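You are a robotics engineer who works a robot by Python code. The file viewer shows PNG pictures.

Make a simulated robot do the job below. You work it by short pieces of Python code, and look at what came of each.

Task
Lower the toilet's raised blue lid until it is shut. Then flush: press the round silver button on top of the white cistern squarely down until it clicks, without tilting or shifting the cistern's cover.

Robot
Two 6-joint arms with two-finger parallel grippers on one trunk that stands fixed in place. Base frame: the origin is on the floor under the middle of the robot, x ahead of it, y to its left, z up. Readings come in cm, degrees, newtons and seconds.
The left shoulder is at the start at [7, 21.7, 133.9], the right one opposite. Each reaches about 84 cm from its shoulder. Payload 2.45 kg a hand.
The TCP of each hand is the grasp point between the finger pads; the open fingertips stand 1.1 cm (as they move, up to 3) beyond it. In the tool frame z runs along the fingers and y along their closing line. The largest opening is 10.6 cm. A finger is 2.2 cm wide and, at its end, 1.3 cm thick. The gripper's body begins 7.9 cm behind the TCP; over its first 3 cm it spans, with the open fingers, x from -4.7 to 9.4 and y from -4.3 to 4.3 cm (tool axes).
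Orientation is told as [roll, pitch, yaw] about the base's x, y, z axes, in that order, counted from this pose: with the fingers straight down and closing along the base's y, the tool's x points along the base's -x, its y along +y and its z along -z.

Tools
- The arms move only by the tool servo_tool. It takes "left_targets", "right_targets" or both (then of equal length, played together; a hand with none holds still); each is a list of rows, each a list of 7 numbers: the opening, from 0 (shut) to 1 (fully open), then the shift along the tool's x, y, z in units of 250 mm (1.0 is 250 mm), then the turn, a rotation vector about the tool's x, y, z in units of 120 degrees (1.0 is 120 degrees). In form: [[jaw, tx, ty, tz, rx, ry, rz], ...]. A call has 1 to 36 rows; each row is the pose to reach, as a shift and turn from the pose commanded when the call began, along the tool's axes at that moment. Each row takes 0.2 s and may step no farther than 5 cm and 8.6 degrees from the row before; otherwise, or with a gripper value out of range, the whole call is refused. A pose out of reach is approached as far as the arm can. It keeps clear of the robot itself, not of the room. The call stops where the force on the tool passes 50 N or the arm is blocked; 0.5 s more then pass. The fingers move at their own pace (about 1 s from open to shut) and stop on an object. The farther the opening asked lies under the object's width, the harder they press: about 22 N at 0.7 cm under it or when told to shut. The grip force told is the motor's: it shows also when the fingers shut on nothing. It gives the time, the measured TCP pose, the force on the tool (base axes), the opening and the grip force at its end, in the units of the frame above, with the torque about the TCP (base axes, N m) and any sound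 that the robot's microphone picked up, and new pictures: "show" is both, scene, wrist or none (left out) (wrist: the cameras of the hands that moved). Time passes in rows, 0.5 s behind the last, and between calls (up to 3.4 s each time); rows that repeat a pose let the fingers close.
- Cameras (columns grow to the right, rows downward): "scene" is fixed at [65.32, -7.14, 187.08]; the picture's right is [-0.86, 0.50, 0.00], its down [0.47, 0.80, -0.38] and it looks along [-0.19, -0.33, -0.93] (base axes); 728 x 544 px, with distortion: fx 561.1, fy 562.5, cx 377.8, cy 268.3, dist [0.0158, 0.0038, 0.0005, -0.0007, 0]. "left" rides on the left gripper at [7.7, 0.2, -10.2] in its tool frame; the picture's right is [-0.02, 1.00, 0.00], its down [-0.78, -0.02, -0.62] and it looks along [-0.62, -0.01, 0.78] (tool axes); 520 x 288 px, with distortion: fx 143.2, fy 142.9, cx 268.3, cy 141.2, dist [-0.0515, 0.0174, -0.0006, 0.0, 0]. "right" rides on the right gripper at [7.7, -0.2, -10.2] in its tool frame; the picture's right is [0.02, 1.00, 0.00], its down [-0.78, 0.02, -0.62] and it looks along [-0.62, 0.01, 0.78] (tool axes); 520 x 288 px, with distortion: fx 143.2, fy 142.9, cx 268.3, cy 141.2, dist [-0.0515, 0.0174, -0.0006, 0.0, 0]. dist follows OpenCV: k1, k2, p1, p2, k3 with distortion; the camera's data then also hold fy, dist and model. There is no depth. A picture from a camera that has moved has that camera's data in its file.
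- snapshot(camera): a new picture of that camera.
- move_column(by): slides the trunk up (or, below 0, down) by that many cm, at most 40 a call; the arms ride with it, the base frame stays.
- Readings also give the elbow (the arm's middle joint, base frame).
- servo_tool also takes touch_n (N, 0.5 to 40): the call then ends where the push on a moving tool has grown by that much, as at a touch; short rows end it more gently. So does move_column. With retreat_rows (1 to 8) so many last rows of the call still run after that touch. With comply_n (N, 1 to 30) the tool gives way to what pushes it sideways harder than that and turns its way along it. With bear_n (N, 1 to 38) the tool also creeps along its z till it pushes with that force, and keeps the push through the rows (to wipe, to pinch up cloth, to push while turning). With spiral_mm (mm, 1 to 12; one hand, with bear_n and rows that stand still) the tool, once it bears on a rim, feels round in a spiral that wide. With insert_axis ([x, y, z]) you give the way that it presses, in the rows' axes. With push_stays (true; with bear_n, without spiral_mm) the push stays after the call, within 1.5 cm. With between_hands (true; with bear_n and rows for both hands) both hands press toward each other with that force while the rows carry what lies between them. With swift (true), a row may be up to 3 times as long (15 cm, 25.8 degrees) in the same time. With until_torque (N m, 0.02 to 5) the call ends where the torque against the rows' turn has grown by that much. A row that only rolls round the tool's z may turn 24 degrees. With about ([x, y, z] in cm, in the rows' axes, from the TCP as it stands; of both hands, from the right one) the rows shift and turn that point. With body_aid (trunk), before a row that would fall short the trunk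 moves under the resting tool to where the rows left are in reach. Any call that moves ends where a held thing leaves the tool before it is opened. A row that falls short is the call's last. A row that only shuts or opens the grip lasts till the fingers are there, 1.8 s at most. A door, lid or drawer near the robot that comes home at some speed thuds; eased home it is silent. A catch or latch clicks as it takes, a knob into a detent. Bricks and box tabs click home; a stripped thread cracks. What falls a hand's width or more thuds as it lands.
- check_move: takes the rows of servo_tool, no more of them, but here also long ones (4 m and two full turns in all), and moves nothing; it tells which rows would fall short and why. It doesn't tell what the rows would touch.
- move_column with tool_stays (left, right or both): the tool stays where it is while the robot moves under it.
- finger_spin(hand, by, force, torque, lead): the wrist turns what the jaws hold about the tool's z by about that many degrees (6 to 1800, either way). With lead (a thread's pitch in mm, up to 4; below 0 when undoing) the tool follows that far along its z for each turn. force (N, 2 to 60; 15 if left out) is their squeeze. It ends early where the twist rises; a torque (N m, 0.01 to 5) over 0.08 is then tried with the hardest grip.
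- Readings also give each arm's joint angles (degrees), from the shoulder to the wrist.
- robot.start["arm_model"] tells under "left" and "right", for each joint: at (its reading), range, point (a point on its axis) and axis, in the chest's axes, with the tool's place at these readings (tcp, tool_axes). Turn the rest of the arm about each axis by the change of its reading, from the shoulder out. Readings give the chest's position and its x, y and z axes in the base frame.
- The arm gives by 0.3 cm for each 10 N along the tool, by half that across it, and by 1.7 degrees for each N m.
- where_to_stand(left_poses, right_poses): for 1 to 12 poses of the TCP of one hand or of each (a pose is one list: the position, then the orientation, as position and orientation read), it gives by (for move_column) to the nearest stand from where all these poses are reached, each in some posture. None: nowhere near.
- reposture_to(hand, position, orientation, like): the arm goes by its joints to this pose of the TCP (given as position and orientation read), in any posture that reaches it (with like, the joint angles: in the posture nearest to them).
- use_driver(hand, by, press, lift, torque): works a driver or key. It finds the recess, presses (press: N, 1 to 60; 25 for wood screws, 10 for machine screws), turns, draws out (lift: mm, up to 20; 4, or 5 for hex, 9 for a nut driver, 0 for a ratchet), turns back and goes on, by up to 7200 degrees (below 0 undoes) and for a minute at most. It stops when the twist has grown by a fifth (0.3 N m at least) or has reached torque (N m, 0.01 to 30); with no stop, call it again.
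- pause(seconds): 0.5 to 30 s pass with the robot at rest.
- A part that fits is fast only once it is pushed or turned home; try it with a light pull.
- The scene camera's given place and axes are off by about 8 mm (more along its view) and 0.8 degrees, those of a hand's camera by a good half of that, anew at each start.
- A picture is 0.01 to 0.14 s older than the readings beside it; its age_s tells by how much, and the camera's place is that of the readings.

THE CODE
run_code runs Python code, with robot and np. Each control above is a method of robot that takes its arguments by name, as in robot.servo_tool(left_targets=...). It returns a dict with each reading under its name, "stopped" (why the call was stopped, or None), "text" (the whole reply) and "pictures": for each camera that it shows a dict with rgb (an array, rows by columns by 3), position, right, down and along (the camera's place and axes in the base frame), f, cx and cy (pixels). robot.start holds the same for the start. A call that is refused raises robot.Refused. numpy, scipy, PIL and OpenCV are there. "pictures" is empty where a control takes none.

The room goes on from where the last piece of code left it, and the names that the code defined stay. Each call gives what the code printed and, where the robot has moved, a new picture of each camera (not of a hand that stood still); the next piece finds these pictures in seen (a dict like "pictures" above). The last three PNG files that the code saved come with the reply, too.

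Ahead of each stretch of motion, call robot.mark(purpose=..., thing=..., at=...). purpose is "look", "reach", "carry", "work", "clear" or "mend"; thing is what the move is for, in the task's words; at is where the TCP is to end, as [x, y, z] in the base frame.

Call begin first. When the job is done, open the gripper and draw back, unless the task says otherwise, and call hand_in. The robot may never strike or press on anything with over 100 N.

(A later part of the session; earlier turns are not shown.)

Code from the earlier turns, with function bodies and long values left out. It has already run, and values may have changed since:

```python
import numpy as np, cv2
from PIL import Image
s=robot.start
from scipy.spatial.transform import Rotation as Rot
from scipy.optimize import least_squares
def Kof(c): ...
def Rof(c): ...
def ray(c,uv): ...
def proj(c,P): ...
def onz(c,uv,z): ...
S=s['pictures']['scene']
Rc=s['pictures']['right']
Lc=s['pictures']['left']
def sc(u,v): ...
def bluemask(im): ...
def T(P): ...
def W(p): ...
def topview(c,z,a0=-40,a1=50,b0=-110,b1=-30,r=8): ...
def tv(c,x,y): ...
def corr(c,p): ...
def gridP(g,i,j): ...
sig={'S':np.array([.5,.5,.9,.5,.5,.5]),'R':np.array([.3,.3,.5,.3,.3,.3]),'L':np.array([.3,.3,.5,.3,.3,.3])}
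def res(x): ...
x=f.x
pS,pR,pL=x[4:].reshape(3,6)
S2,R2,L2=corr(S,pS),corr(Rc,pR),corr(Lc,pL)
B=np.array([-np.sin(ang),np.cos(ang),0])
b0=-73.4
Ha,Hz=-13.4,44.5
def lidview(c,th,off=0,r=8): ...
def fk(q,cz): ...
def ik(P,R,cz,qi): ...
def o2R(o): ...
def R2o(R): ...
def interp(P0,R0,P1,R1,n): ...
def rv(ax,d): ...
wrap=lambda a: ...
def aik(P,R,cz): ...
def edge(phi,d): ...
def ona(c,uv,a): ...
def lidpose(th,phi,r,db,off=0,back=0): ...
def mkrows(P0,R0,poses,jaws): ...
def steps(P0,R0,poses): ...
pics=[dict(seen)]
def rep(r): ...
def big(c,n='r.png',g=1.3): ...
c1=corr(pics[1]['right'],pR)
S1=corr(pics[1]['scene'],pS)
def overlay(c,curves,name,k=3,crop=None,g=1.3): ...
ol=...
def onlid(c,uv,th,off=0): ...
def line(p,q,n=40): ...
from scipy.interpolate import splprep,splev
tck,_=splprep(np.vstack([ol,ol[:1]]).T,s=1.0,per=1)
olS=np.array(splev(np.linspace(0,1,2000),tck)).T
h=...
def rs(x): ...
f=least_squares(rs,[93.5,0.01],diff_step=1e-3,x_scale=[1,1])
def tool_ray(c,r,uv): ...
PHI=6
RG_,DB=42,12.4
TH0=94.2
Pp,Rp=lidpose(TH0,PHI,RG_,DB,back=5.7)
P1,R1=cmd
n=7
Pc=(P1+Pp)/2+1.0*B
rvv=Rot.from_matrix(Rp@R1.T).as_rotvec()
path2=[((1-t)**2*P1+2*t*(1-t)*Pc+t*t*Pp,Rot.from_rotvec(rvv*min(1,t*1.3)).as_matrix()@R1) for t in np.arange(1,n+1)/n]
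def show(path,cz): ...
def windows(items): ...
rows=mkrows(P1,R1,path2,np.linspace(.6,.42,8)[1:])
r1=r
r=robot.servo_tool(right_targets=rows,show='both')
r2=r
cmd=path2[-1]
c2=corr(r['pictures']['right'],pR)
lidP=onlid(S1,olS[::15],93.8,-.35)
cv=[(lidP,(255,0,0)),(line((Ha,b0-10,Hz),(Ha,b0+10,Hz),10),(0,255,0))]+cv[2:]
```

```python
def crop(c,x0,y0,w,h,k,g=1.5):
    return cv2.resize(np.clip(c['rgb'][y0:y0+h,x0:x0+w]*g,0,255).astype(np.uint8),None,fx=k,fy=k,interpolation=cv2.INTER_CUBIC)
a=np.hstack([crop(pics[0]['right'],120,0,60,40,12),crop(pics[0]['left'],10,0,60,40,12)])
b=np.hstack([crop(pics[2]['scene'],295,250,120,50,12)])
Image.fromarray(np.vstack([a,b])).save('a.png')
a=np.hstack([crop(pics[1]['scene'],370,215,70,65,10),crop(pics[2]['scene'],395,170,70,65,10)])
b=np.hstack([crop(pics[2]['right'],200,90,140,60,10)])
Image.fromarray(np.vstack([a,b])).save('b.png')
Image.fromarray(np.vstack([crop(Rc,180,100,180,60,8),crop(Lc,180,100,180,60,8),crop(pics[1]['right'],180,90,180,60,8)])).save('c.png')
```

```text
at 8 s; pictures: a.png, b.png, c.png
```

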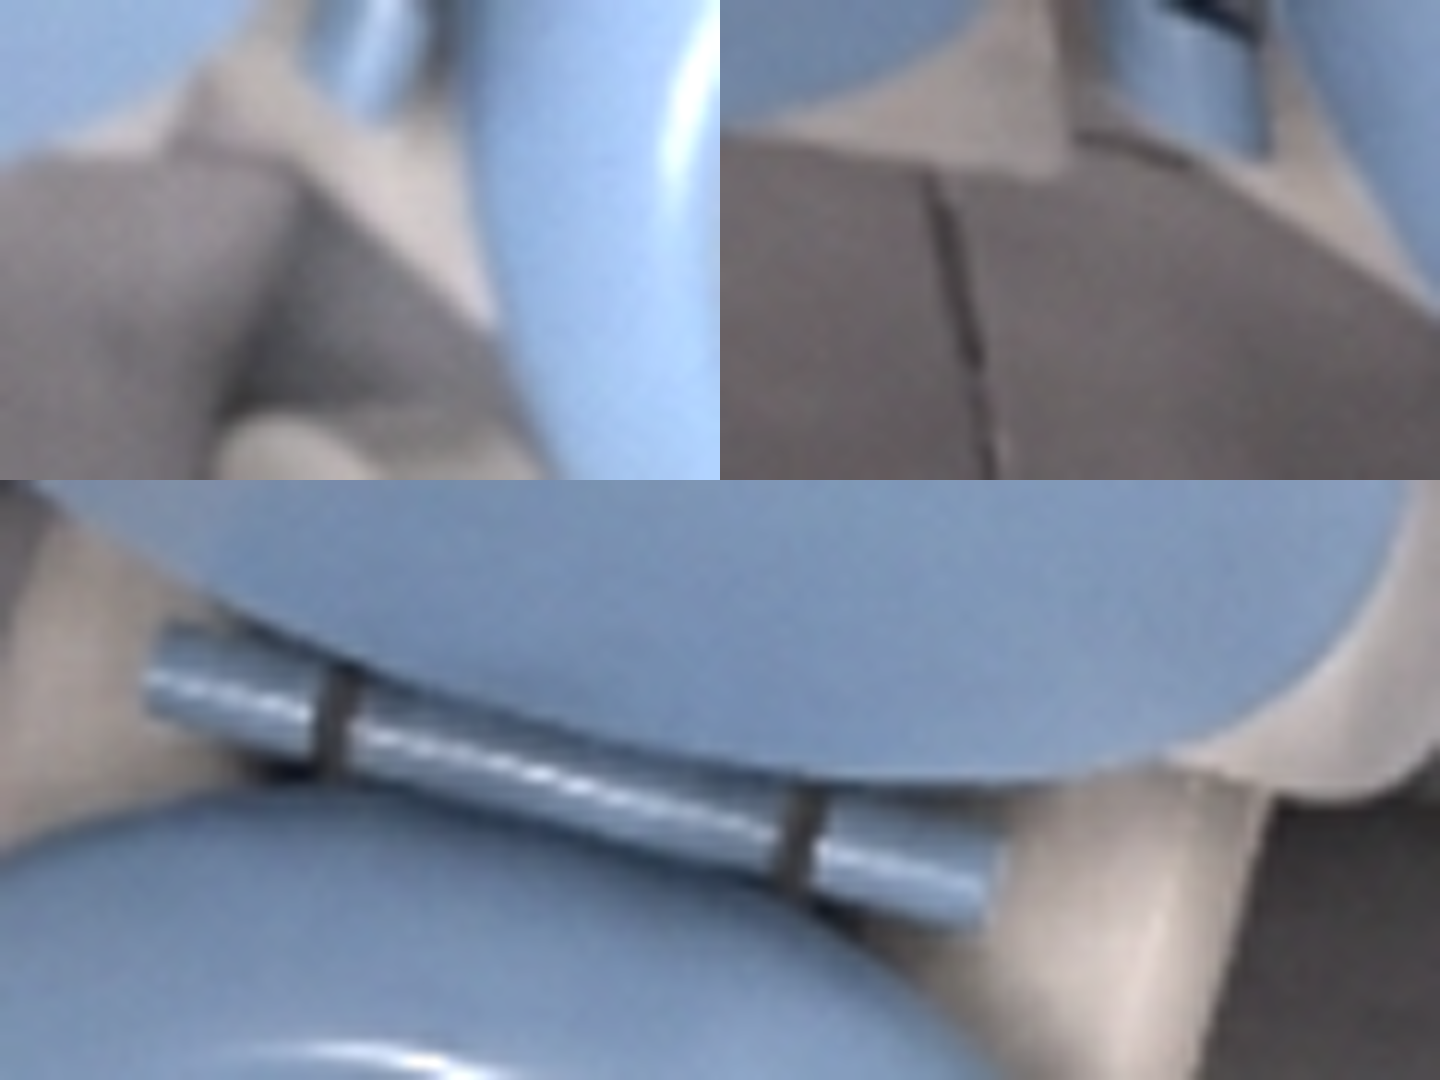

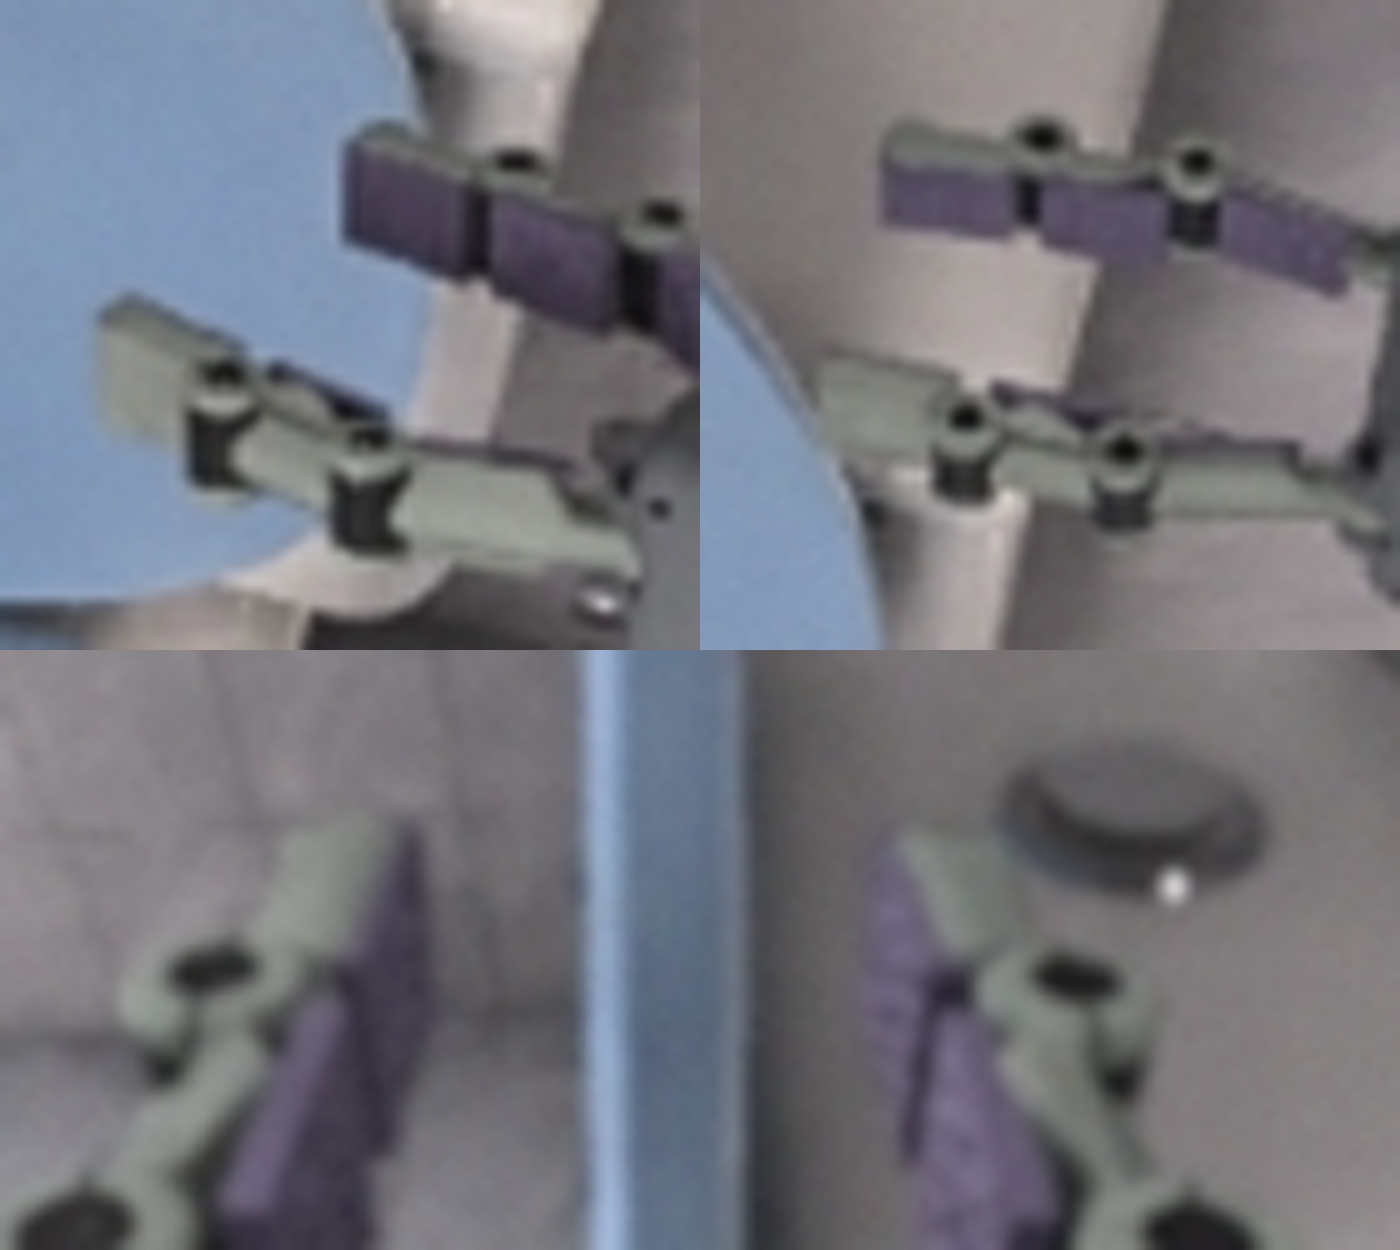

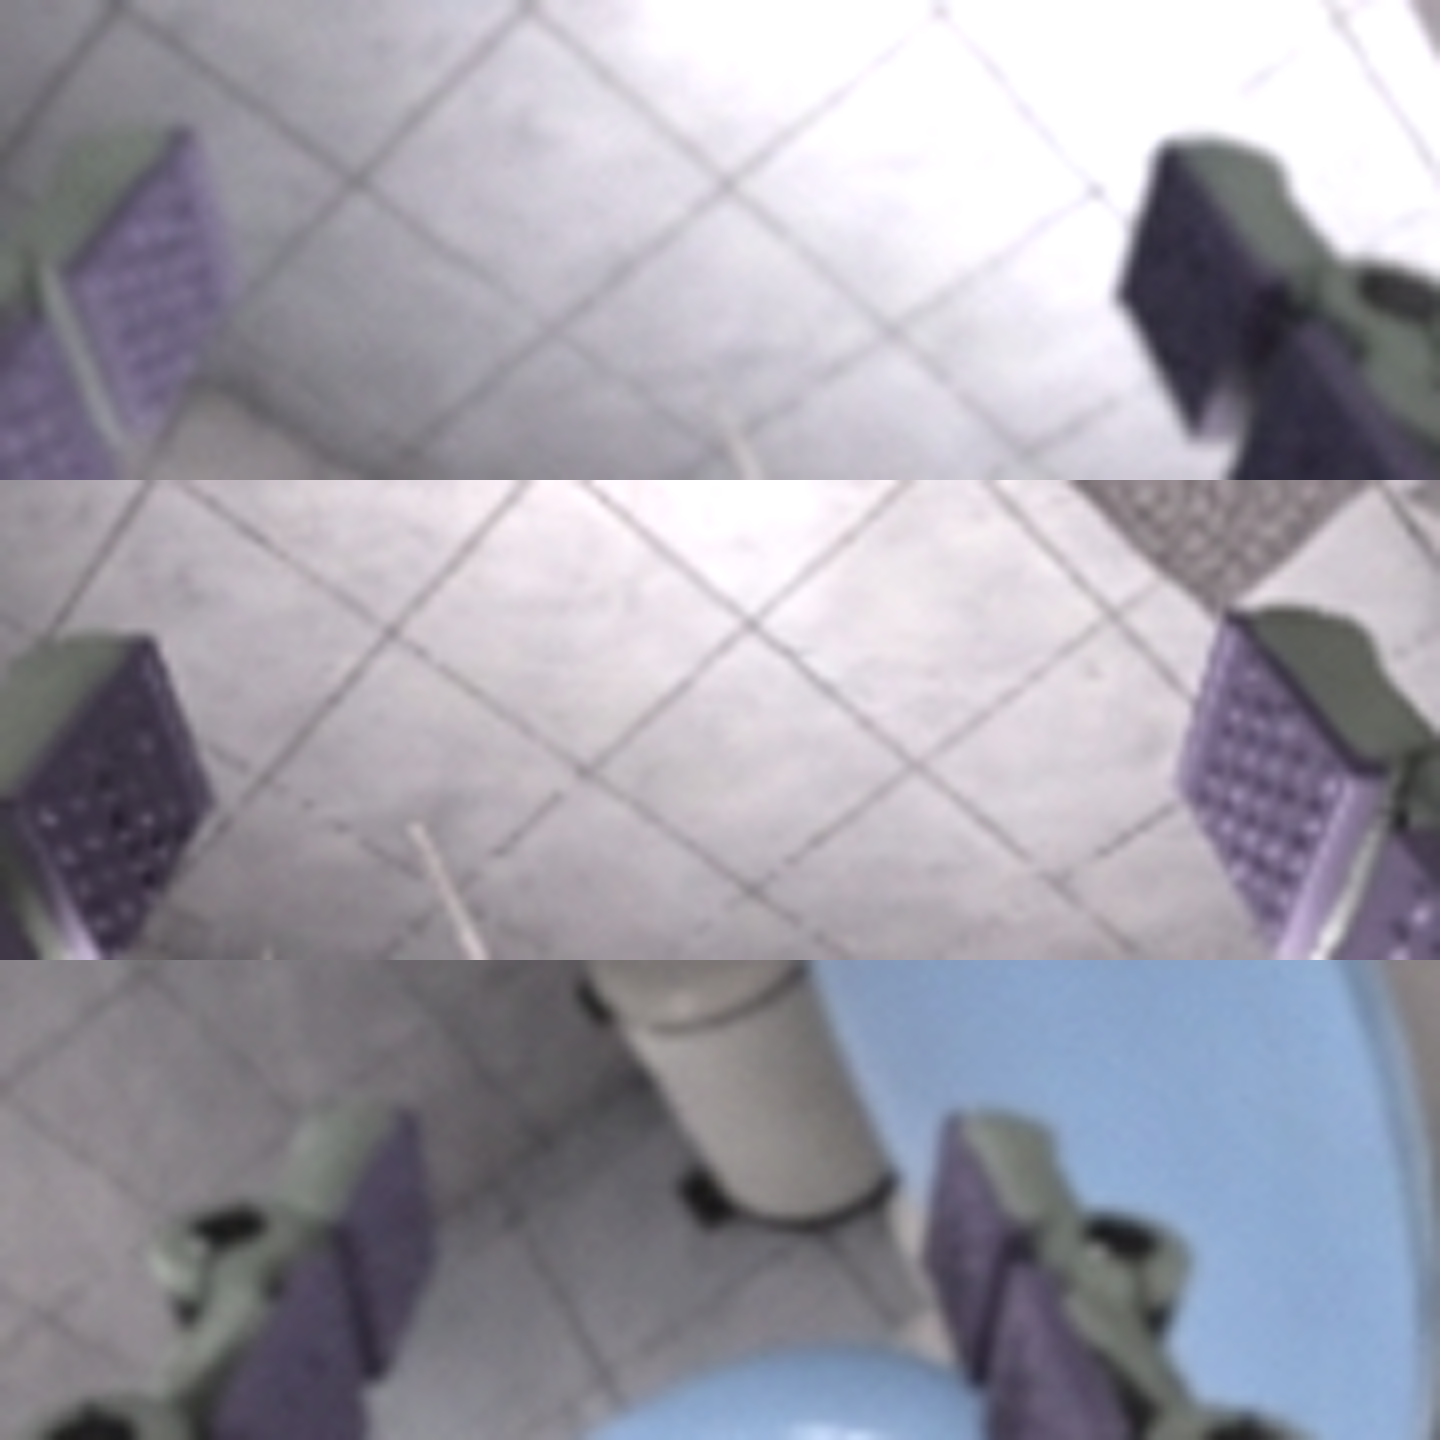

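```python
def px(x0,y0,k,u,v): return (x0+(u+.5)/k-.5,y0+(v+.5)/k-.5)
def tp(rr,side,p): return np.array(rr[side+'_position'])+o2R(rr[side+'_orientation'])@np.array(p)
# x: 0-3 grid,4-21 cams,22-24 tipz,25 hx,26-29 hinge a,b,z,hl,30-32 button,33 wall a,34 line b,35 line z
def Wg(x,p):
    a=np.radians(x[2]);return np.array([p[0]*np.cos(a)-p[1]*np.sin(a),p[0]*np.sin(a)+p[1]*np.cos(a),p[2]])
O=[]
def tip(c,k,rr,side,iz,sx,sy,uv,sg): O.append((c,k,(lambda x:tp(rr,side,[sx*x[25],sy*(rr[side+'_grip_width']/2+x[36]),x[22+iz]])),uv,sg))
for (sx,sy),a_,b_,c_,d_ in zip(((1,-1),(-1,-1),(1,1),(-1,1)),((190,125),(238,292),(1160,143),(1117,297)),((150,156),(215,322),(1226,131),(1177,303)),((413,148),(437,290),(948,153),(924,295)),((415,168),(435,345),(885,175),(863,350))):
    tip(Rc,1,s,'right',0,sx,sy,px(180,100,8,*a_),.8);tip(Lc,2,s,'left',0,sx,sy,px(180,100,8,*b_),.8)
    tip(pics[1]['right'],1,r1,'right',1,sx,sy,px(180,90,8,*c_),.8);tip(pics[2]['right'],1,r2,'right',2,sx,sy,px(200,90,10,*d_),.8)
tip(S,0,r1,'right',1,1,1,px(370,215,10,345,150),.7);tip(S,0,r1,'right',1,-1,1,px(370,215,10,345,240),.7);tip(S,0,r1,'right',1,1,-1,px(370,215,10,130,290),.7)
tip(S,0,r2,'right',2,1,1,px(395,170,10,182,160),.7);tip(S,0,r2,'right',2,-1,1,px(395,170,10,182,224),.7);tip(S,0,r2,'right',2,1,-1,px(395,170,10,130,347),.7)
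for c,k,sg_,uv,sg in ((S,0,-1,px(295,250,12,155,665-480),.4),(S,0,1,px(295,250,12,995,880-480),.4),(pics[0]['right'],1,-1,px(120,0,12,345,88),.6),(pics[0]['left'],2,-1,px(10,0,12,1190-720,118),.6)):
    O.append((c,k,(lambda x,sg_=sg_:Wg(x,[x[26],x[27]+sg_*x[29],x[28]])),uv,sg))
O.append((S,0,lambda x:Wg(x,x[30:33]),sc(612,291),.5));O.append((pics[2]['right'],1,lambda x:Wg(x,x[30:33]),px(200,90,10,1132,788-650),.5))
O.append((pics[1]['right'],1,lambda x:gridP(x[:4],[0],[4])[0],px(190,0,5,852,1108),.6))
LN=[]
for c,k,uv in ((S,0,sc(489,140)),(S,0,sc(474,0)),(pics[1]['right'],1,px(190,0,5,757,140)),(pics[1]['right'],1,px(190,0,5,762,5)),(pics[2]['right'],1,px(150,0,5,1057,5)),(pics[2]['right'],1,px(150,0,5,958,360))): LN.append((c,k,uv,1,34,-30))
for c,k,uv in ((S,0,sc(827,215)),(S,0,sc(848,0)),(pics[1]['right'],1,px(190,0,5,1135,275)),(pics[1]['right'],1,px(190,0,5,1285,5)),(pics[2]['right'],1,px(150,0,5,1150,690)),(pics[2]['right'],1,px(150,0,5,1632,5))): LN.append((c,k,uv,1,34,0))
for c,k,uv in ((S,0,sc(985,274)),(S,0,sc(1165,319)),(pics[1]['right'],1,px(190,0,5,1415,413)),(pics[1]['right'],1,px(190,0,5,1645,476)),(pics[2]['right'],1,px(150,0,5,1298,982)),(pics[2]['right'],1,px(150,0,5,1645,1408))): LN.append((c,k,uv,2,35,0))
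sig['R']=sig['L']=np.array([.4,.4,.7,.3,.3,.3])
def res2(x):
    r=[res(x[:22])]
    for c,k,fn,uv,sg in O: r.append((proj(corr(c,x[4+6*k:10+6*k]),fn(x))[0]-uv)/sg)
    Mx=np.array([Wg(x,e) for e in np.eye(3)])
    for c,k,uv,ax,i,o in LN:
        cc=corr(c,x[4+6*k:10+6*k]);p=Mx@cc['position'];d=Mx@ray(cc,uv)[0];P=p+d*(x[33]-p[0])/d[0]
        r.append([(P[ax]-x[i]-o)/(.5 if o else .2)])
    r.append([(x[22]-1.1)/.2,(x[25]-1.08)/.05,x[36]/.08,(x[27]-x[31])/.1])
    return np.concatenate(r)
f=least_squares(res2,np.r_[x[:22],1.1,2.3,2.6,1.05,Ha,b0,Hz,10,-27,b0,79,-36.3,-62,76,0],loss='soft_l1')
xb=f.x;sd=np.sqrt(np.diag(np.linalg.inv(f.jac.T@f.jac)))
print(f.cost,xb[:4],xb[4:22].reshape(3,6),xb[22:],sd[22:],sep='\n');print(f.fun[len(res(xb[:22])):].round(1))
print('hinge',T(Wg(xb,xb[26:29])),'button',T(Wg(xb,xb[30:33])))
```

```text
127.73933988518061
[ -14.38 -160.56   45.06   30.03]
[[-0.13  0.35 -0.17 -0.67 -0.59  0.85]
 [ 0.3   0.5   0.12  0.02 -0.07 -0.31]
 [ 0.07  0.1   1.35  0.75  0.12 -0.19]]
[  0.94   3.06   3.27   1.08 -13.3  -74.1   42.94  10.11 -26.14 -74.04  79.13 -35.96 -63.69  75.26   0.13]
[0.17 0.18 0.17 0.02 0.28 0.19 0.52 0.09 0.23 0.22 0.18 0.48 0.23 0.48 0.04]
[ 0.2  0.4  0.3 -0.1  1.  -0.2 -0.4 -0.5 -0.2 -1.2 -0.2 -0.3  0.5  0.3 -0.5  0.2  1.4 -0.2 -0.   0.3 -0.8  0.2 -0.8 -0.6  0.9 -0.2 -0.  -0.1 -0.5  0.5 -0.4  0.3  0.1
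 -0.8 -0.   0.3 -0.2  0.7  0.1  0.4  0.2  0.2 -0.2  0.2  0.1 -0.1  0.2  0.5  0.4  0.2 -0.3 -0.5 -1.4  0.6  0.8 -0.2  0.2 -2.2 18.6 18.8 17.7 17.8 16.  15.8  0.2 -0.2
 -0.2 -0.4 -2.  -2.1 -1.1 -2.3  1.4  0.6 -0.2  0.6 -0.8 -0.1  1.6 -0.6]
hinge [-13.48 -74.07  42.94] button [-26.32 -73.98  79.13]
at 8 s; pictures: none, as the robot has not moved
```

```python
LN=[(c,k,uv,ax,(37 if o else i),0) for c,k,uv,ax,i,o in LN]
f=least_squares(res2,np.r_[xb,-85],loss='soft_l1')
xb=f.x;sd=np.sqrt(np.diag(np.linalg.inv(f.jac.T@f.jac)))
print(f.cost,xb[:4],xb[4:22].reshape(3,6),xb[22:],sd[22:],sep='\n');print(f.fun[len(res(xb[:22])):].round(1))
print('hinge',T(Wg(xb,xb[26:29])),'button',T(Wg(xb,xb[30:33])))
pS,pR,pL=xb[4:22].reshape(3,6)
c2=corr(pics[2]['right'],pR);S1=corr(pics[2]['scene'],pS);c1=corr(pics[1]['right'],pR)
# lid faces from the edge-on view
im=pics[2]['right']['rgb'].astype(float);bl=(im[...,2]-im[...,0])/(im[...,2]+im[...,0])
lidP=onlid(S1,olS,93.6,-.35);near=lidP[T(lidP)[:,1]>b0+3];uvn=proj(c2,near)
for v in (45,60,80,100,120,140,160,180):
    row=bl[v-1:v+2].mean(0);w=np.where(row[245:290]>.09)[0]+245
    ul=w[0]-(row[w[0]]-.09)/(row[w[0]]-row[w[0]-1]);ur=w[-1]+(row[w[-1]]-.09)/(row[w[-1]]-row[w[-1]+1])
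    P=near[abs(uvn[:,1]-v).argmin()];dd=np.linalg.norm(P-c2['position'])
    print(v,round(ul,1),round(ur,1),T(c2['position']+ray(c2,[(ul,v),(ur,v)])*dd).round(2).tolist())
rows_=[]
for z in (41,42,43):
    ims=[topview(c,z,a0=-18,a1=42,b0=-98,b1=-48) for c in (S1,corr(pics[0]['right'],pR),corr(pics[0]['left'],pL),c2)]
    m=np.stack([bluemask(ims[i]) for i in (0,2,3)],-1).astype(np.uint8)*255
    rows_.append(np.hstack(ims+[m]))
Image.fromarray(np.vstack(rows_)).save('top.png')
```

```text
23.46908785887303
[ -14.39 -160.34   45.13   29.98]
[[-0.02  0.2   0.19 -0.59 -0.56  0.91]
 [ 0.28  0.48  0.29 -0.05 -0.14 -0.27]
 [ 0.06  0.08  1.47  0.66  0.09 -0.14]]
[  0.99   3.05   3.26   1.07 -13.31 -74.03  42.95  10.1  -26.13 -73.95  79.18 -35.14 -63.41  76.14   0.09 -83.87]
[0.16 0.17 0.16 0.02 0.27 0.18 0.52 0.09 0.2  0.21 0.18 0.22 0.16 0.18 0.04 0.21]
[ 0.   0.2  0.4 -0.1  1.  -0.1 -0.3 -0.4 -0.4 -1.3 -0.2 -0.3  0.5  0.5 -0.4  0.4  1.7 -0.3 -0.   0.4 -0.6  0.5 -0.8 -0.5  1.2 -0.2 -0.  -0.  -0.4  0.8 -0.5  0.5 -0.2
 -0.8 -0.3  0.2 -0.3  0.6  0.   0.2  0.2 -0.  -0.2 -0.3 -0.1  0.   0.2  0.7  0.3 -0.2 -0.3 -0.7 -1.5  0.3  0.5 -0.1  0.1 -1.4 -0.4  0.3  0.1  0.3  0.  -0.3 -0.3 -0.7
  0.2 -0.1  0.5  0.3  0.  -1.2  0.7 -0.2 -0.1  0.4 -0.6 -0.3  1.2 -0.7]
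hinge [-13.4  -74.01  42.95] button [-26.22 -73.92  79.18]
45 258.8 271.4 [[-15.92, -68.15, 91.63], [-17.59, -68.17, 91.52]]
60 258.1 272.1 [[-15.81, -65.96, 90.37], [-17.57, -65.99, 90.26]]
80 257.8 272.5 [[-15.71, -63.81, 88.67], [-17.51, -63.84, 88.55]]
100 257.8 273.8 [[-15.61, -62.11, 86.87], [-17.57, -62.14, 86.74]]
120 257.7 273.2 [[-15.45, -60.67, 84.9], [-17.39, -60.7, 84.77]]
140 257.9 272.5 [[-15.31, -59.4, 82.67], [-17.18, -59.43, 82.53]]
160 2516.5 275.2 [[-36.97, -46.79, 93.25], [-17.43, -58.26, 79.83]]
180 242.6 270.1 [[-12.54, -57.04, 76.94], [-16.57, -57.21, 76.43]]
at 8 s; pictures: top.png
```

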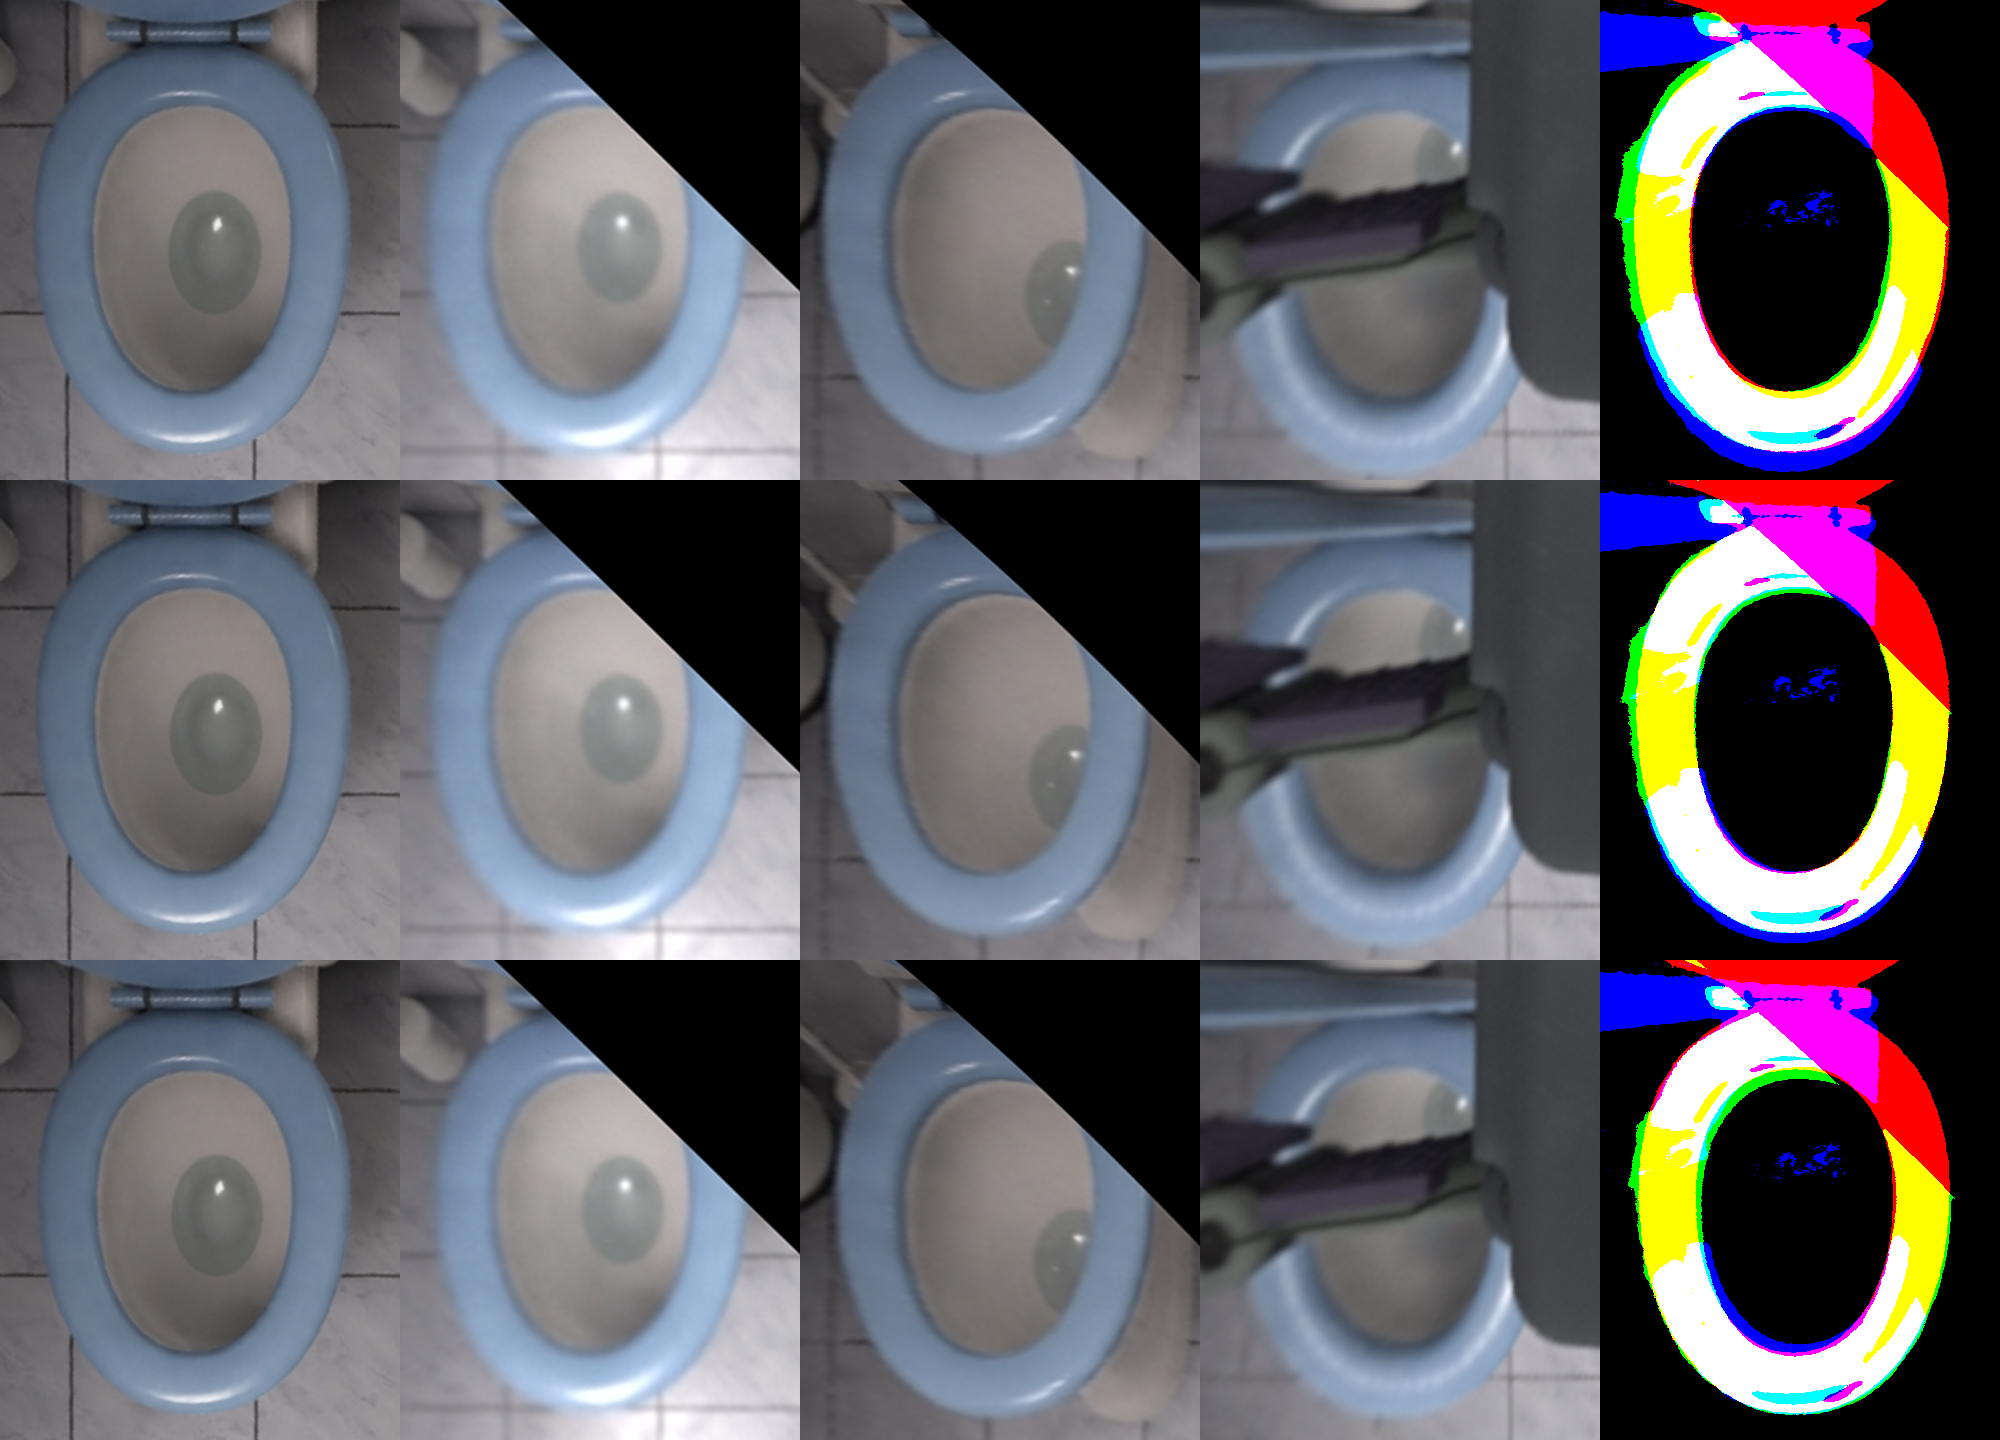

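```python
Ha,Hz,b0=-13.3,43.3,-73.9
RG_,DB,TH0=43.2,12.7,94.3
Pg,Rg=lidpose(TH0,PHI,RG_,DB);print(T(Pg))
p3=interp(*cmd,Pg,Rg,4)+[(Pg,Rg)]
rows=mkrows(*cmd,p3,[.42,.38,.34,.30,.14])
r=robot.servo_tool(right_targets=rows,show='both');rep(r);r3=r
cmd=p3[-1];pics.append(r['pictures']);big(r['pictures']['right'])
windows([(f'{th}/{bk}',lidpose(th,PHI,RG_,DB,back=bk)) for th,bk in ((85,0),(70,0),(66,0),(62,0),(55,0),(45,0),(35,0),(28,0),(20,0),(15,0),(10,0),(2,0),(2,3),(2,5))])
```

```text
[-16.54 -61.2   86.38]
stopped None | t 10.6 T [-16.53 -61.12  86.46] ori [-30.6, 82.9, 105.1] F(T) [-0.7  1.3  0.4] tq [0.09 0.29 0.12] w 2.09 16.9
 q [-27.8, 23.9, 0.0, 67.9, -105.4, -49.4, -23.8] elbow [-26.1 -21.5 114.3] chest [0.41, -0.27, 139.82] []
 85/0:61-61,131-146 70/0:54-62,73-74,100-143 66/0:54-73,92-141 62/0:54-81,93-139 55/0:54-86,96-135 45/0:54-58,94-126 35/0:93-117 28/0:91-110 20/0:87-102 15/0:84-97 10/0:80-93 2/0:77-86 2/3:81-87 2/5:85-87
at 11 s; pictures: scene, right, r.png
```

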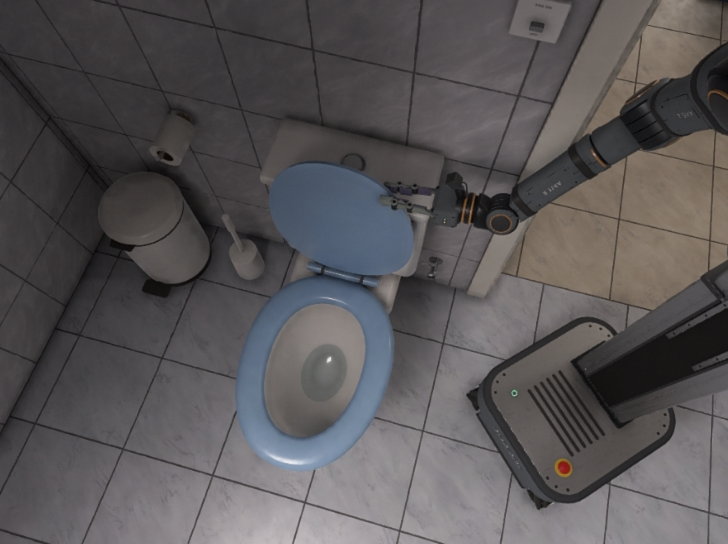

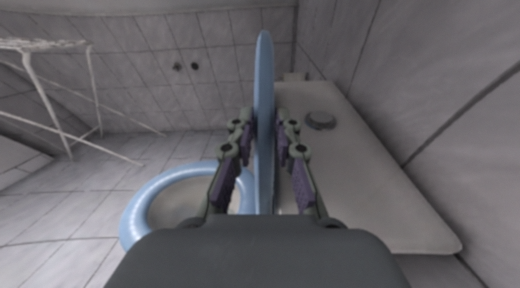

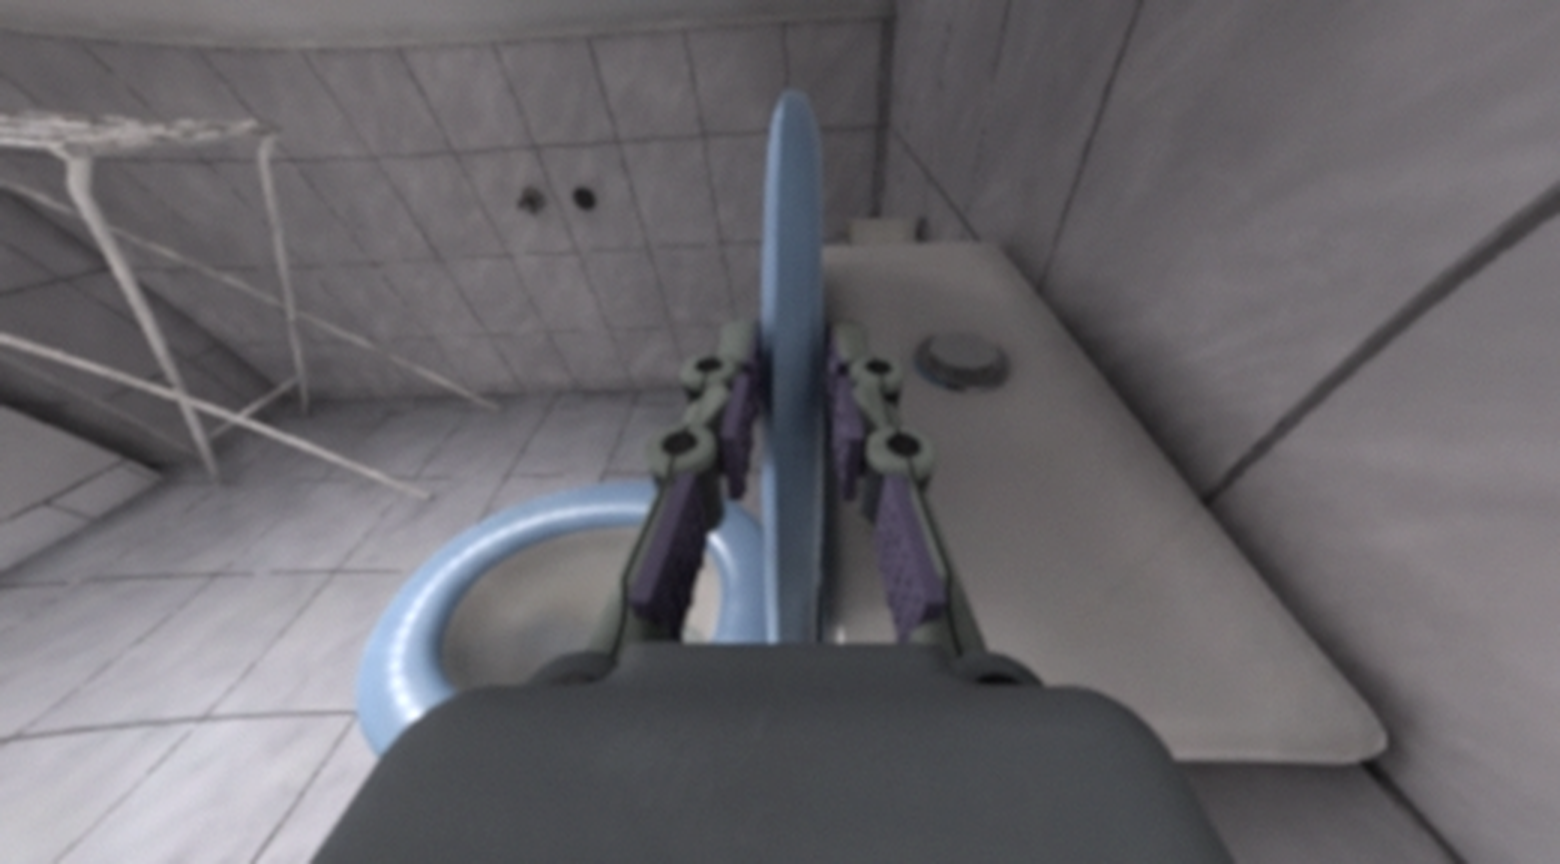

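```python
def ease(n):
    t=np.arange(1,n+1)/n;return .35*t+.65*(3*t*t-2*t**3)
def arc(t0,t1,n,**k): return [lidpose(t0+(t1-t0)*e,PHI,RG_,DB,**k) for e in ease(n)]
robot.mark(purpose='work',thing="toilet's blue lid",at=lidpose(2,PHI,RG_,DB)[0].round(1).tolist())
p4=arc(TH0,64,12)
rows=mkrows(*cmd,p4,.14);ck=robot.check_move(right_targets=rows)['text'];print(ck)
if 'every row' in ck:
    r=robot.servo_tool(right_targets=rows,show='both');rep(r);r4=r
    cmd=p4[-1];print(T(cmd[0]));pics.append(r['pictures']);big(r['pictures']['right'])
```

```text
every row is in reach
stopped None | t 13.5 T [  5.75 -61.21  82.27] ori [79.1, 62.7, -147.1] F(T) [ 1.3 -1.3  2.9] tq [-0.01  0.52  0.  ] w 2.09 16.9
 q [7.5, 1.5, 0.0, 33.2, -121.4, -58.7, -59.8] elbow [ -6.4 -25.7 110.4] chest [0.48, -0.0, 139.76] []
[  5.64 -61.2   82.13]
at 14 s; pictures: scene, right, r.png
```

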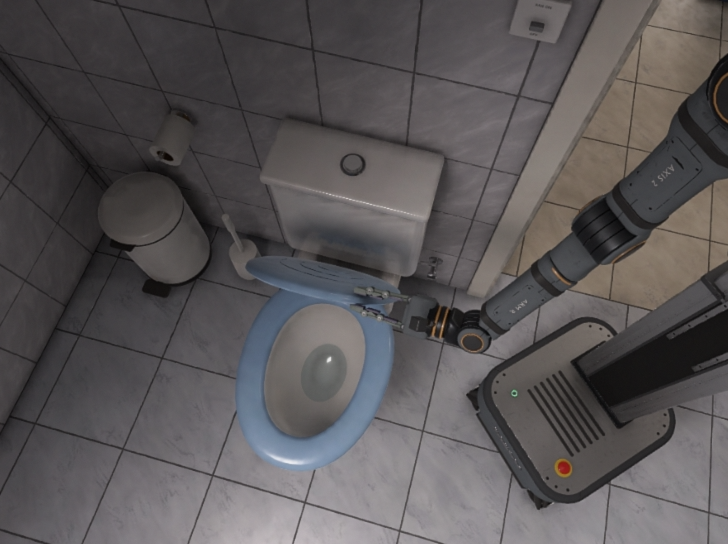

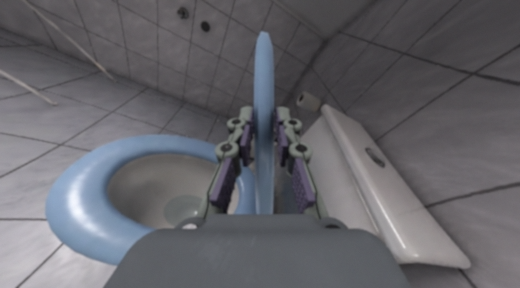

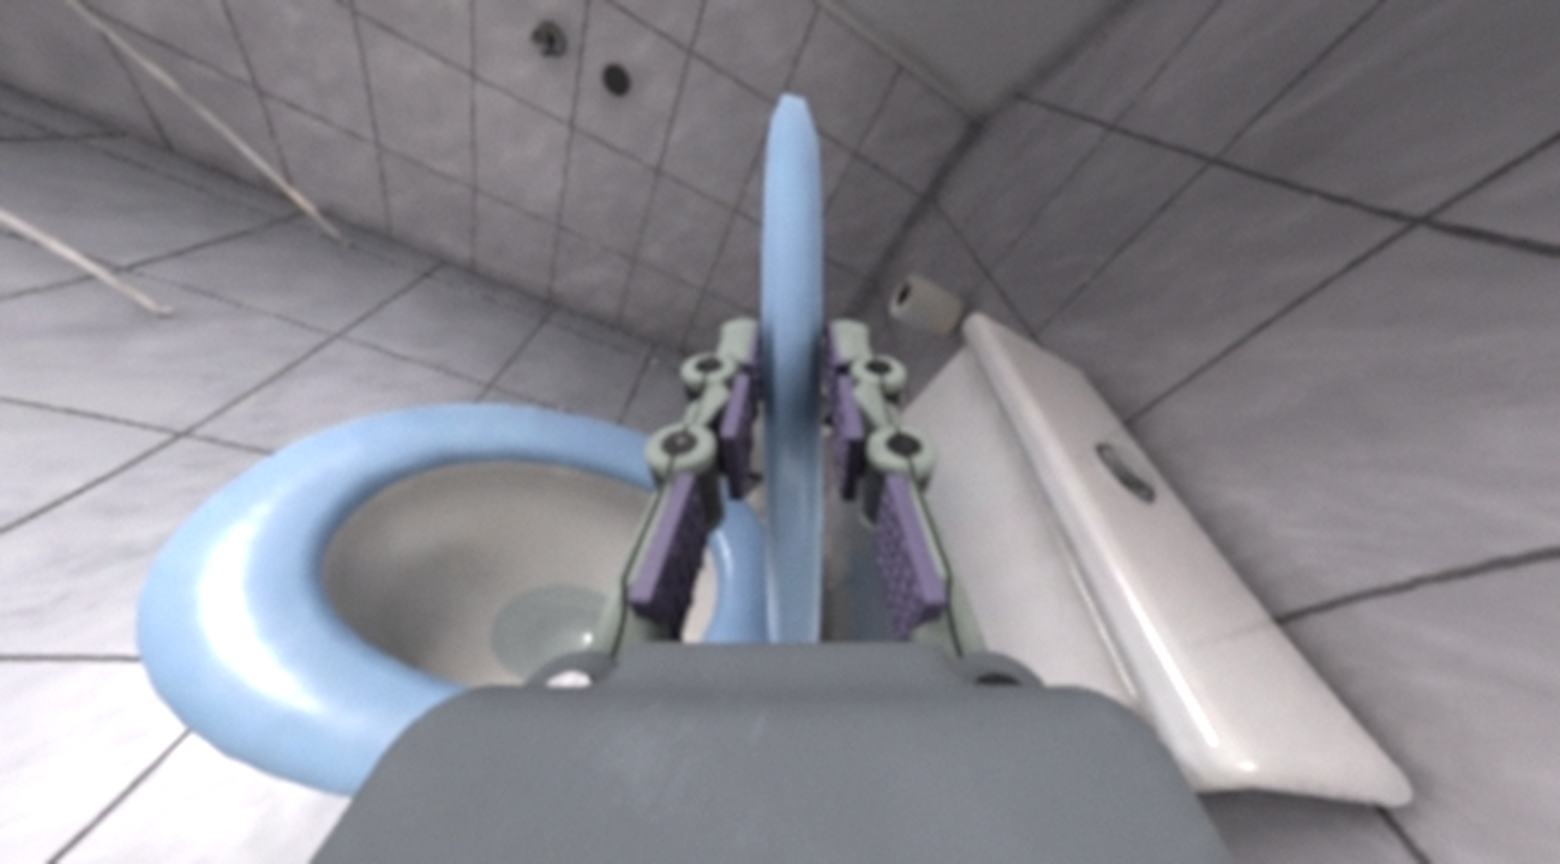

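```python
okk=True
for cz in (130,120,110,105,99.8):
    o=aik(*cmd,cz);e=T(fk(o[0][0],cz)[2][3]);print(cz,o[0][0].round(),e.round());okk&=e[0]>-26
if okk:
    r=robot.move_column(by=-40,tool_stays='right');rep(r);print(r['text'][:300])
```

```text
130 [ -10.    2.    0.   76. -103.  -49.  -88.] [-13. -19. 100.]
120 [ -17.    3.    0.  101.  -85.  -48. -112.] [-16. -17.  91.]
110 [ -18.    6.    0.  119.  -69.  -53. -134.] [-17. -18.  81.]
105 [ -16.    7.    0.  127.  -62.  -57. -144.] [-17. -19.  76.]
99.8 [ -13.   10.    0.  133.  -55.  -63. -154.] [-16. -21.  71.]
stopped None | t 19.9 T [  5.7  -61.19  82.31] ori [78.7, 62.6, -147.8] F(T) [ 1.  -0.6  0.9] tq [0.01 0.46 0.04] w 2.09 16.8
 q [-12.4, 8.8, 0.0, 133.7, -55.4, -63.3, -155.2] elbow [-15.9 -21.2  70.2] chest [0.25, -0.1, 99.75] []
t: 19.9
left_position: [63.96, 21.7, 75.09]
left_orientation: [0.1, 0.1, 0.0]
left_force: [0.0, 0.7, -0.4]
left_torque: [-0.03, 0.0, -0.03]
left_grip_width: 10.6
left_grip_force: 0.1
left_joint angles: [56.4, 0.0, 0.0, 59.1, 0.0, -115.4, -0.1]
left_elbow: [33.39, 21.78, 86.0]
right_position: [47.43,
at 20 s; pictures: scene, left
```

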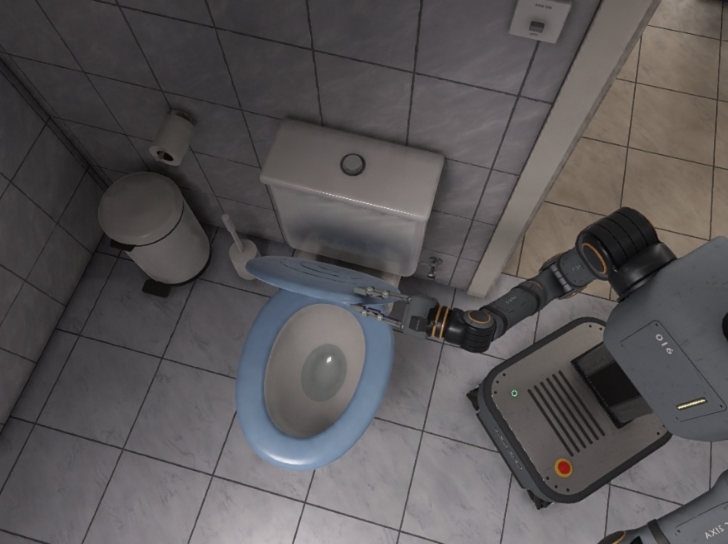

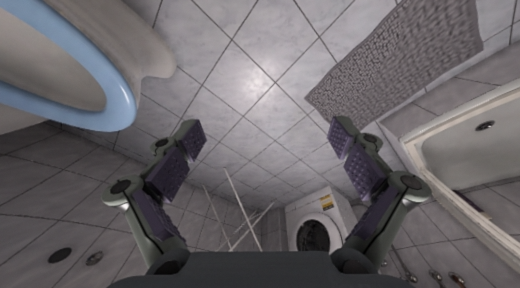

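```python
p5=arc(64,18,18)
rows=mkrows(*cmd,p5,.14);ck=robot.check_move(right_targets=rows)['text'];print(ck)
show(p5[2::3],99.8)
if 'every row' in ck:
    r=robot.servo_tool(right_targets=rows,show='both');rep(r);r5=r
    cmd=p5[-1];print(T(cmd[0]));pics.append(r['pictures']);big(r['pictures']['right'])
```

```text
right hand would fall short: row 5, 6, 7, 8, 9, 10, 11, 12, 13, 14, 15, 16, 17, 18 (row 5: the arm would meet the robot's body; short by 1.2 cm and 2.0 degrees; no clear posture reaches the last pose from here; it does with the tool turned by [11.0, 8.0, 27.0] degrees about the base axes; with body_aid the robot looks for a place from which the rows are in reach)
[  8.9 -61.2  80.4] [-0.05 -0.99 -0.09] (array([  -9.,   -4.,    0.,  127.,  -64.,  -55., -160.]), 12, [[-10.0, -18.0, 70.0], [10.0, -40.0, 82.0]])
[ 14.  -61.2  76.8] [-0.07 -0.99 -0.08] (array([  -5.,  -14.,    0.,  114.,  -80.,  -48., -160.]), 9, [[-5.0, -16.0, 71.0], [15.0, -40.0, 79.0]])
[ 19.3 -61.2  71.6] [-0.08 -0.99 -0.07] (array([   1.,  -17.,    0.,   97.,  -95.,  -49., -153.]), 6, [[-2.0, -16.0, 72.0], [21.0, -40.0, 73.0]])
[ 23.7 -61.2  65.6] [-0.09 -0.99 -0.05] (array([   9.,  -17.,    0.,   76., -106.,  -54., -146.]), 6, [[1.0, -19.0, 72.0], [26.0, -40.0, 67.0]])
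[ 26.5 -61.2  60.1] [-0.1  -0.99 -0.04] (array([  19.,  -16.,    0.,   52., -113.,  -61., -138.]), 7, [[4.0, -23.0, 74.0], [29.0, -40.0, 61.0]])
[ 27.8 -61.2  56.6] [-0.1  -0.99 -0.03] (array([  30.,  -14.,    0.,   27., -116.,  -68., -129.]), 9, [[7.0, -27.0, 76.0], [30.0, -40.0, 57.0]])
at 20 s; pictures: scene
```

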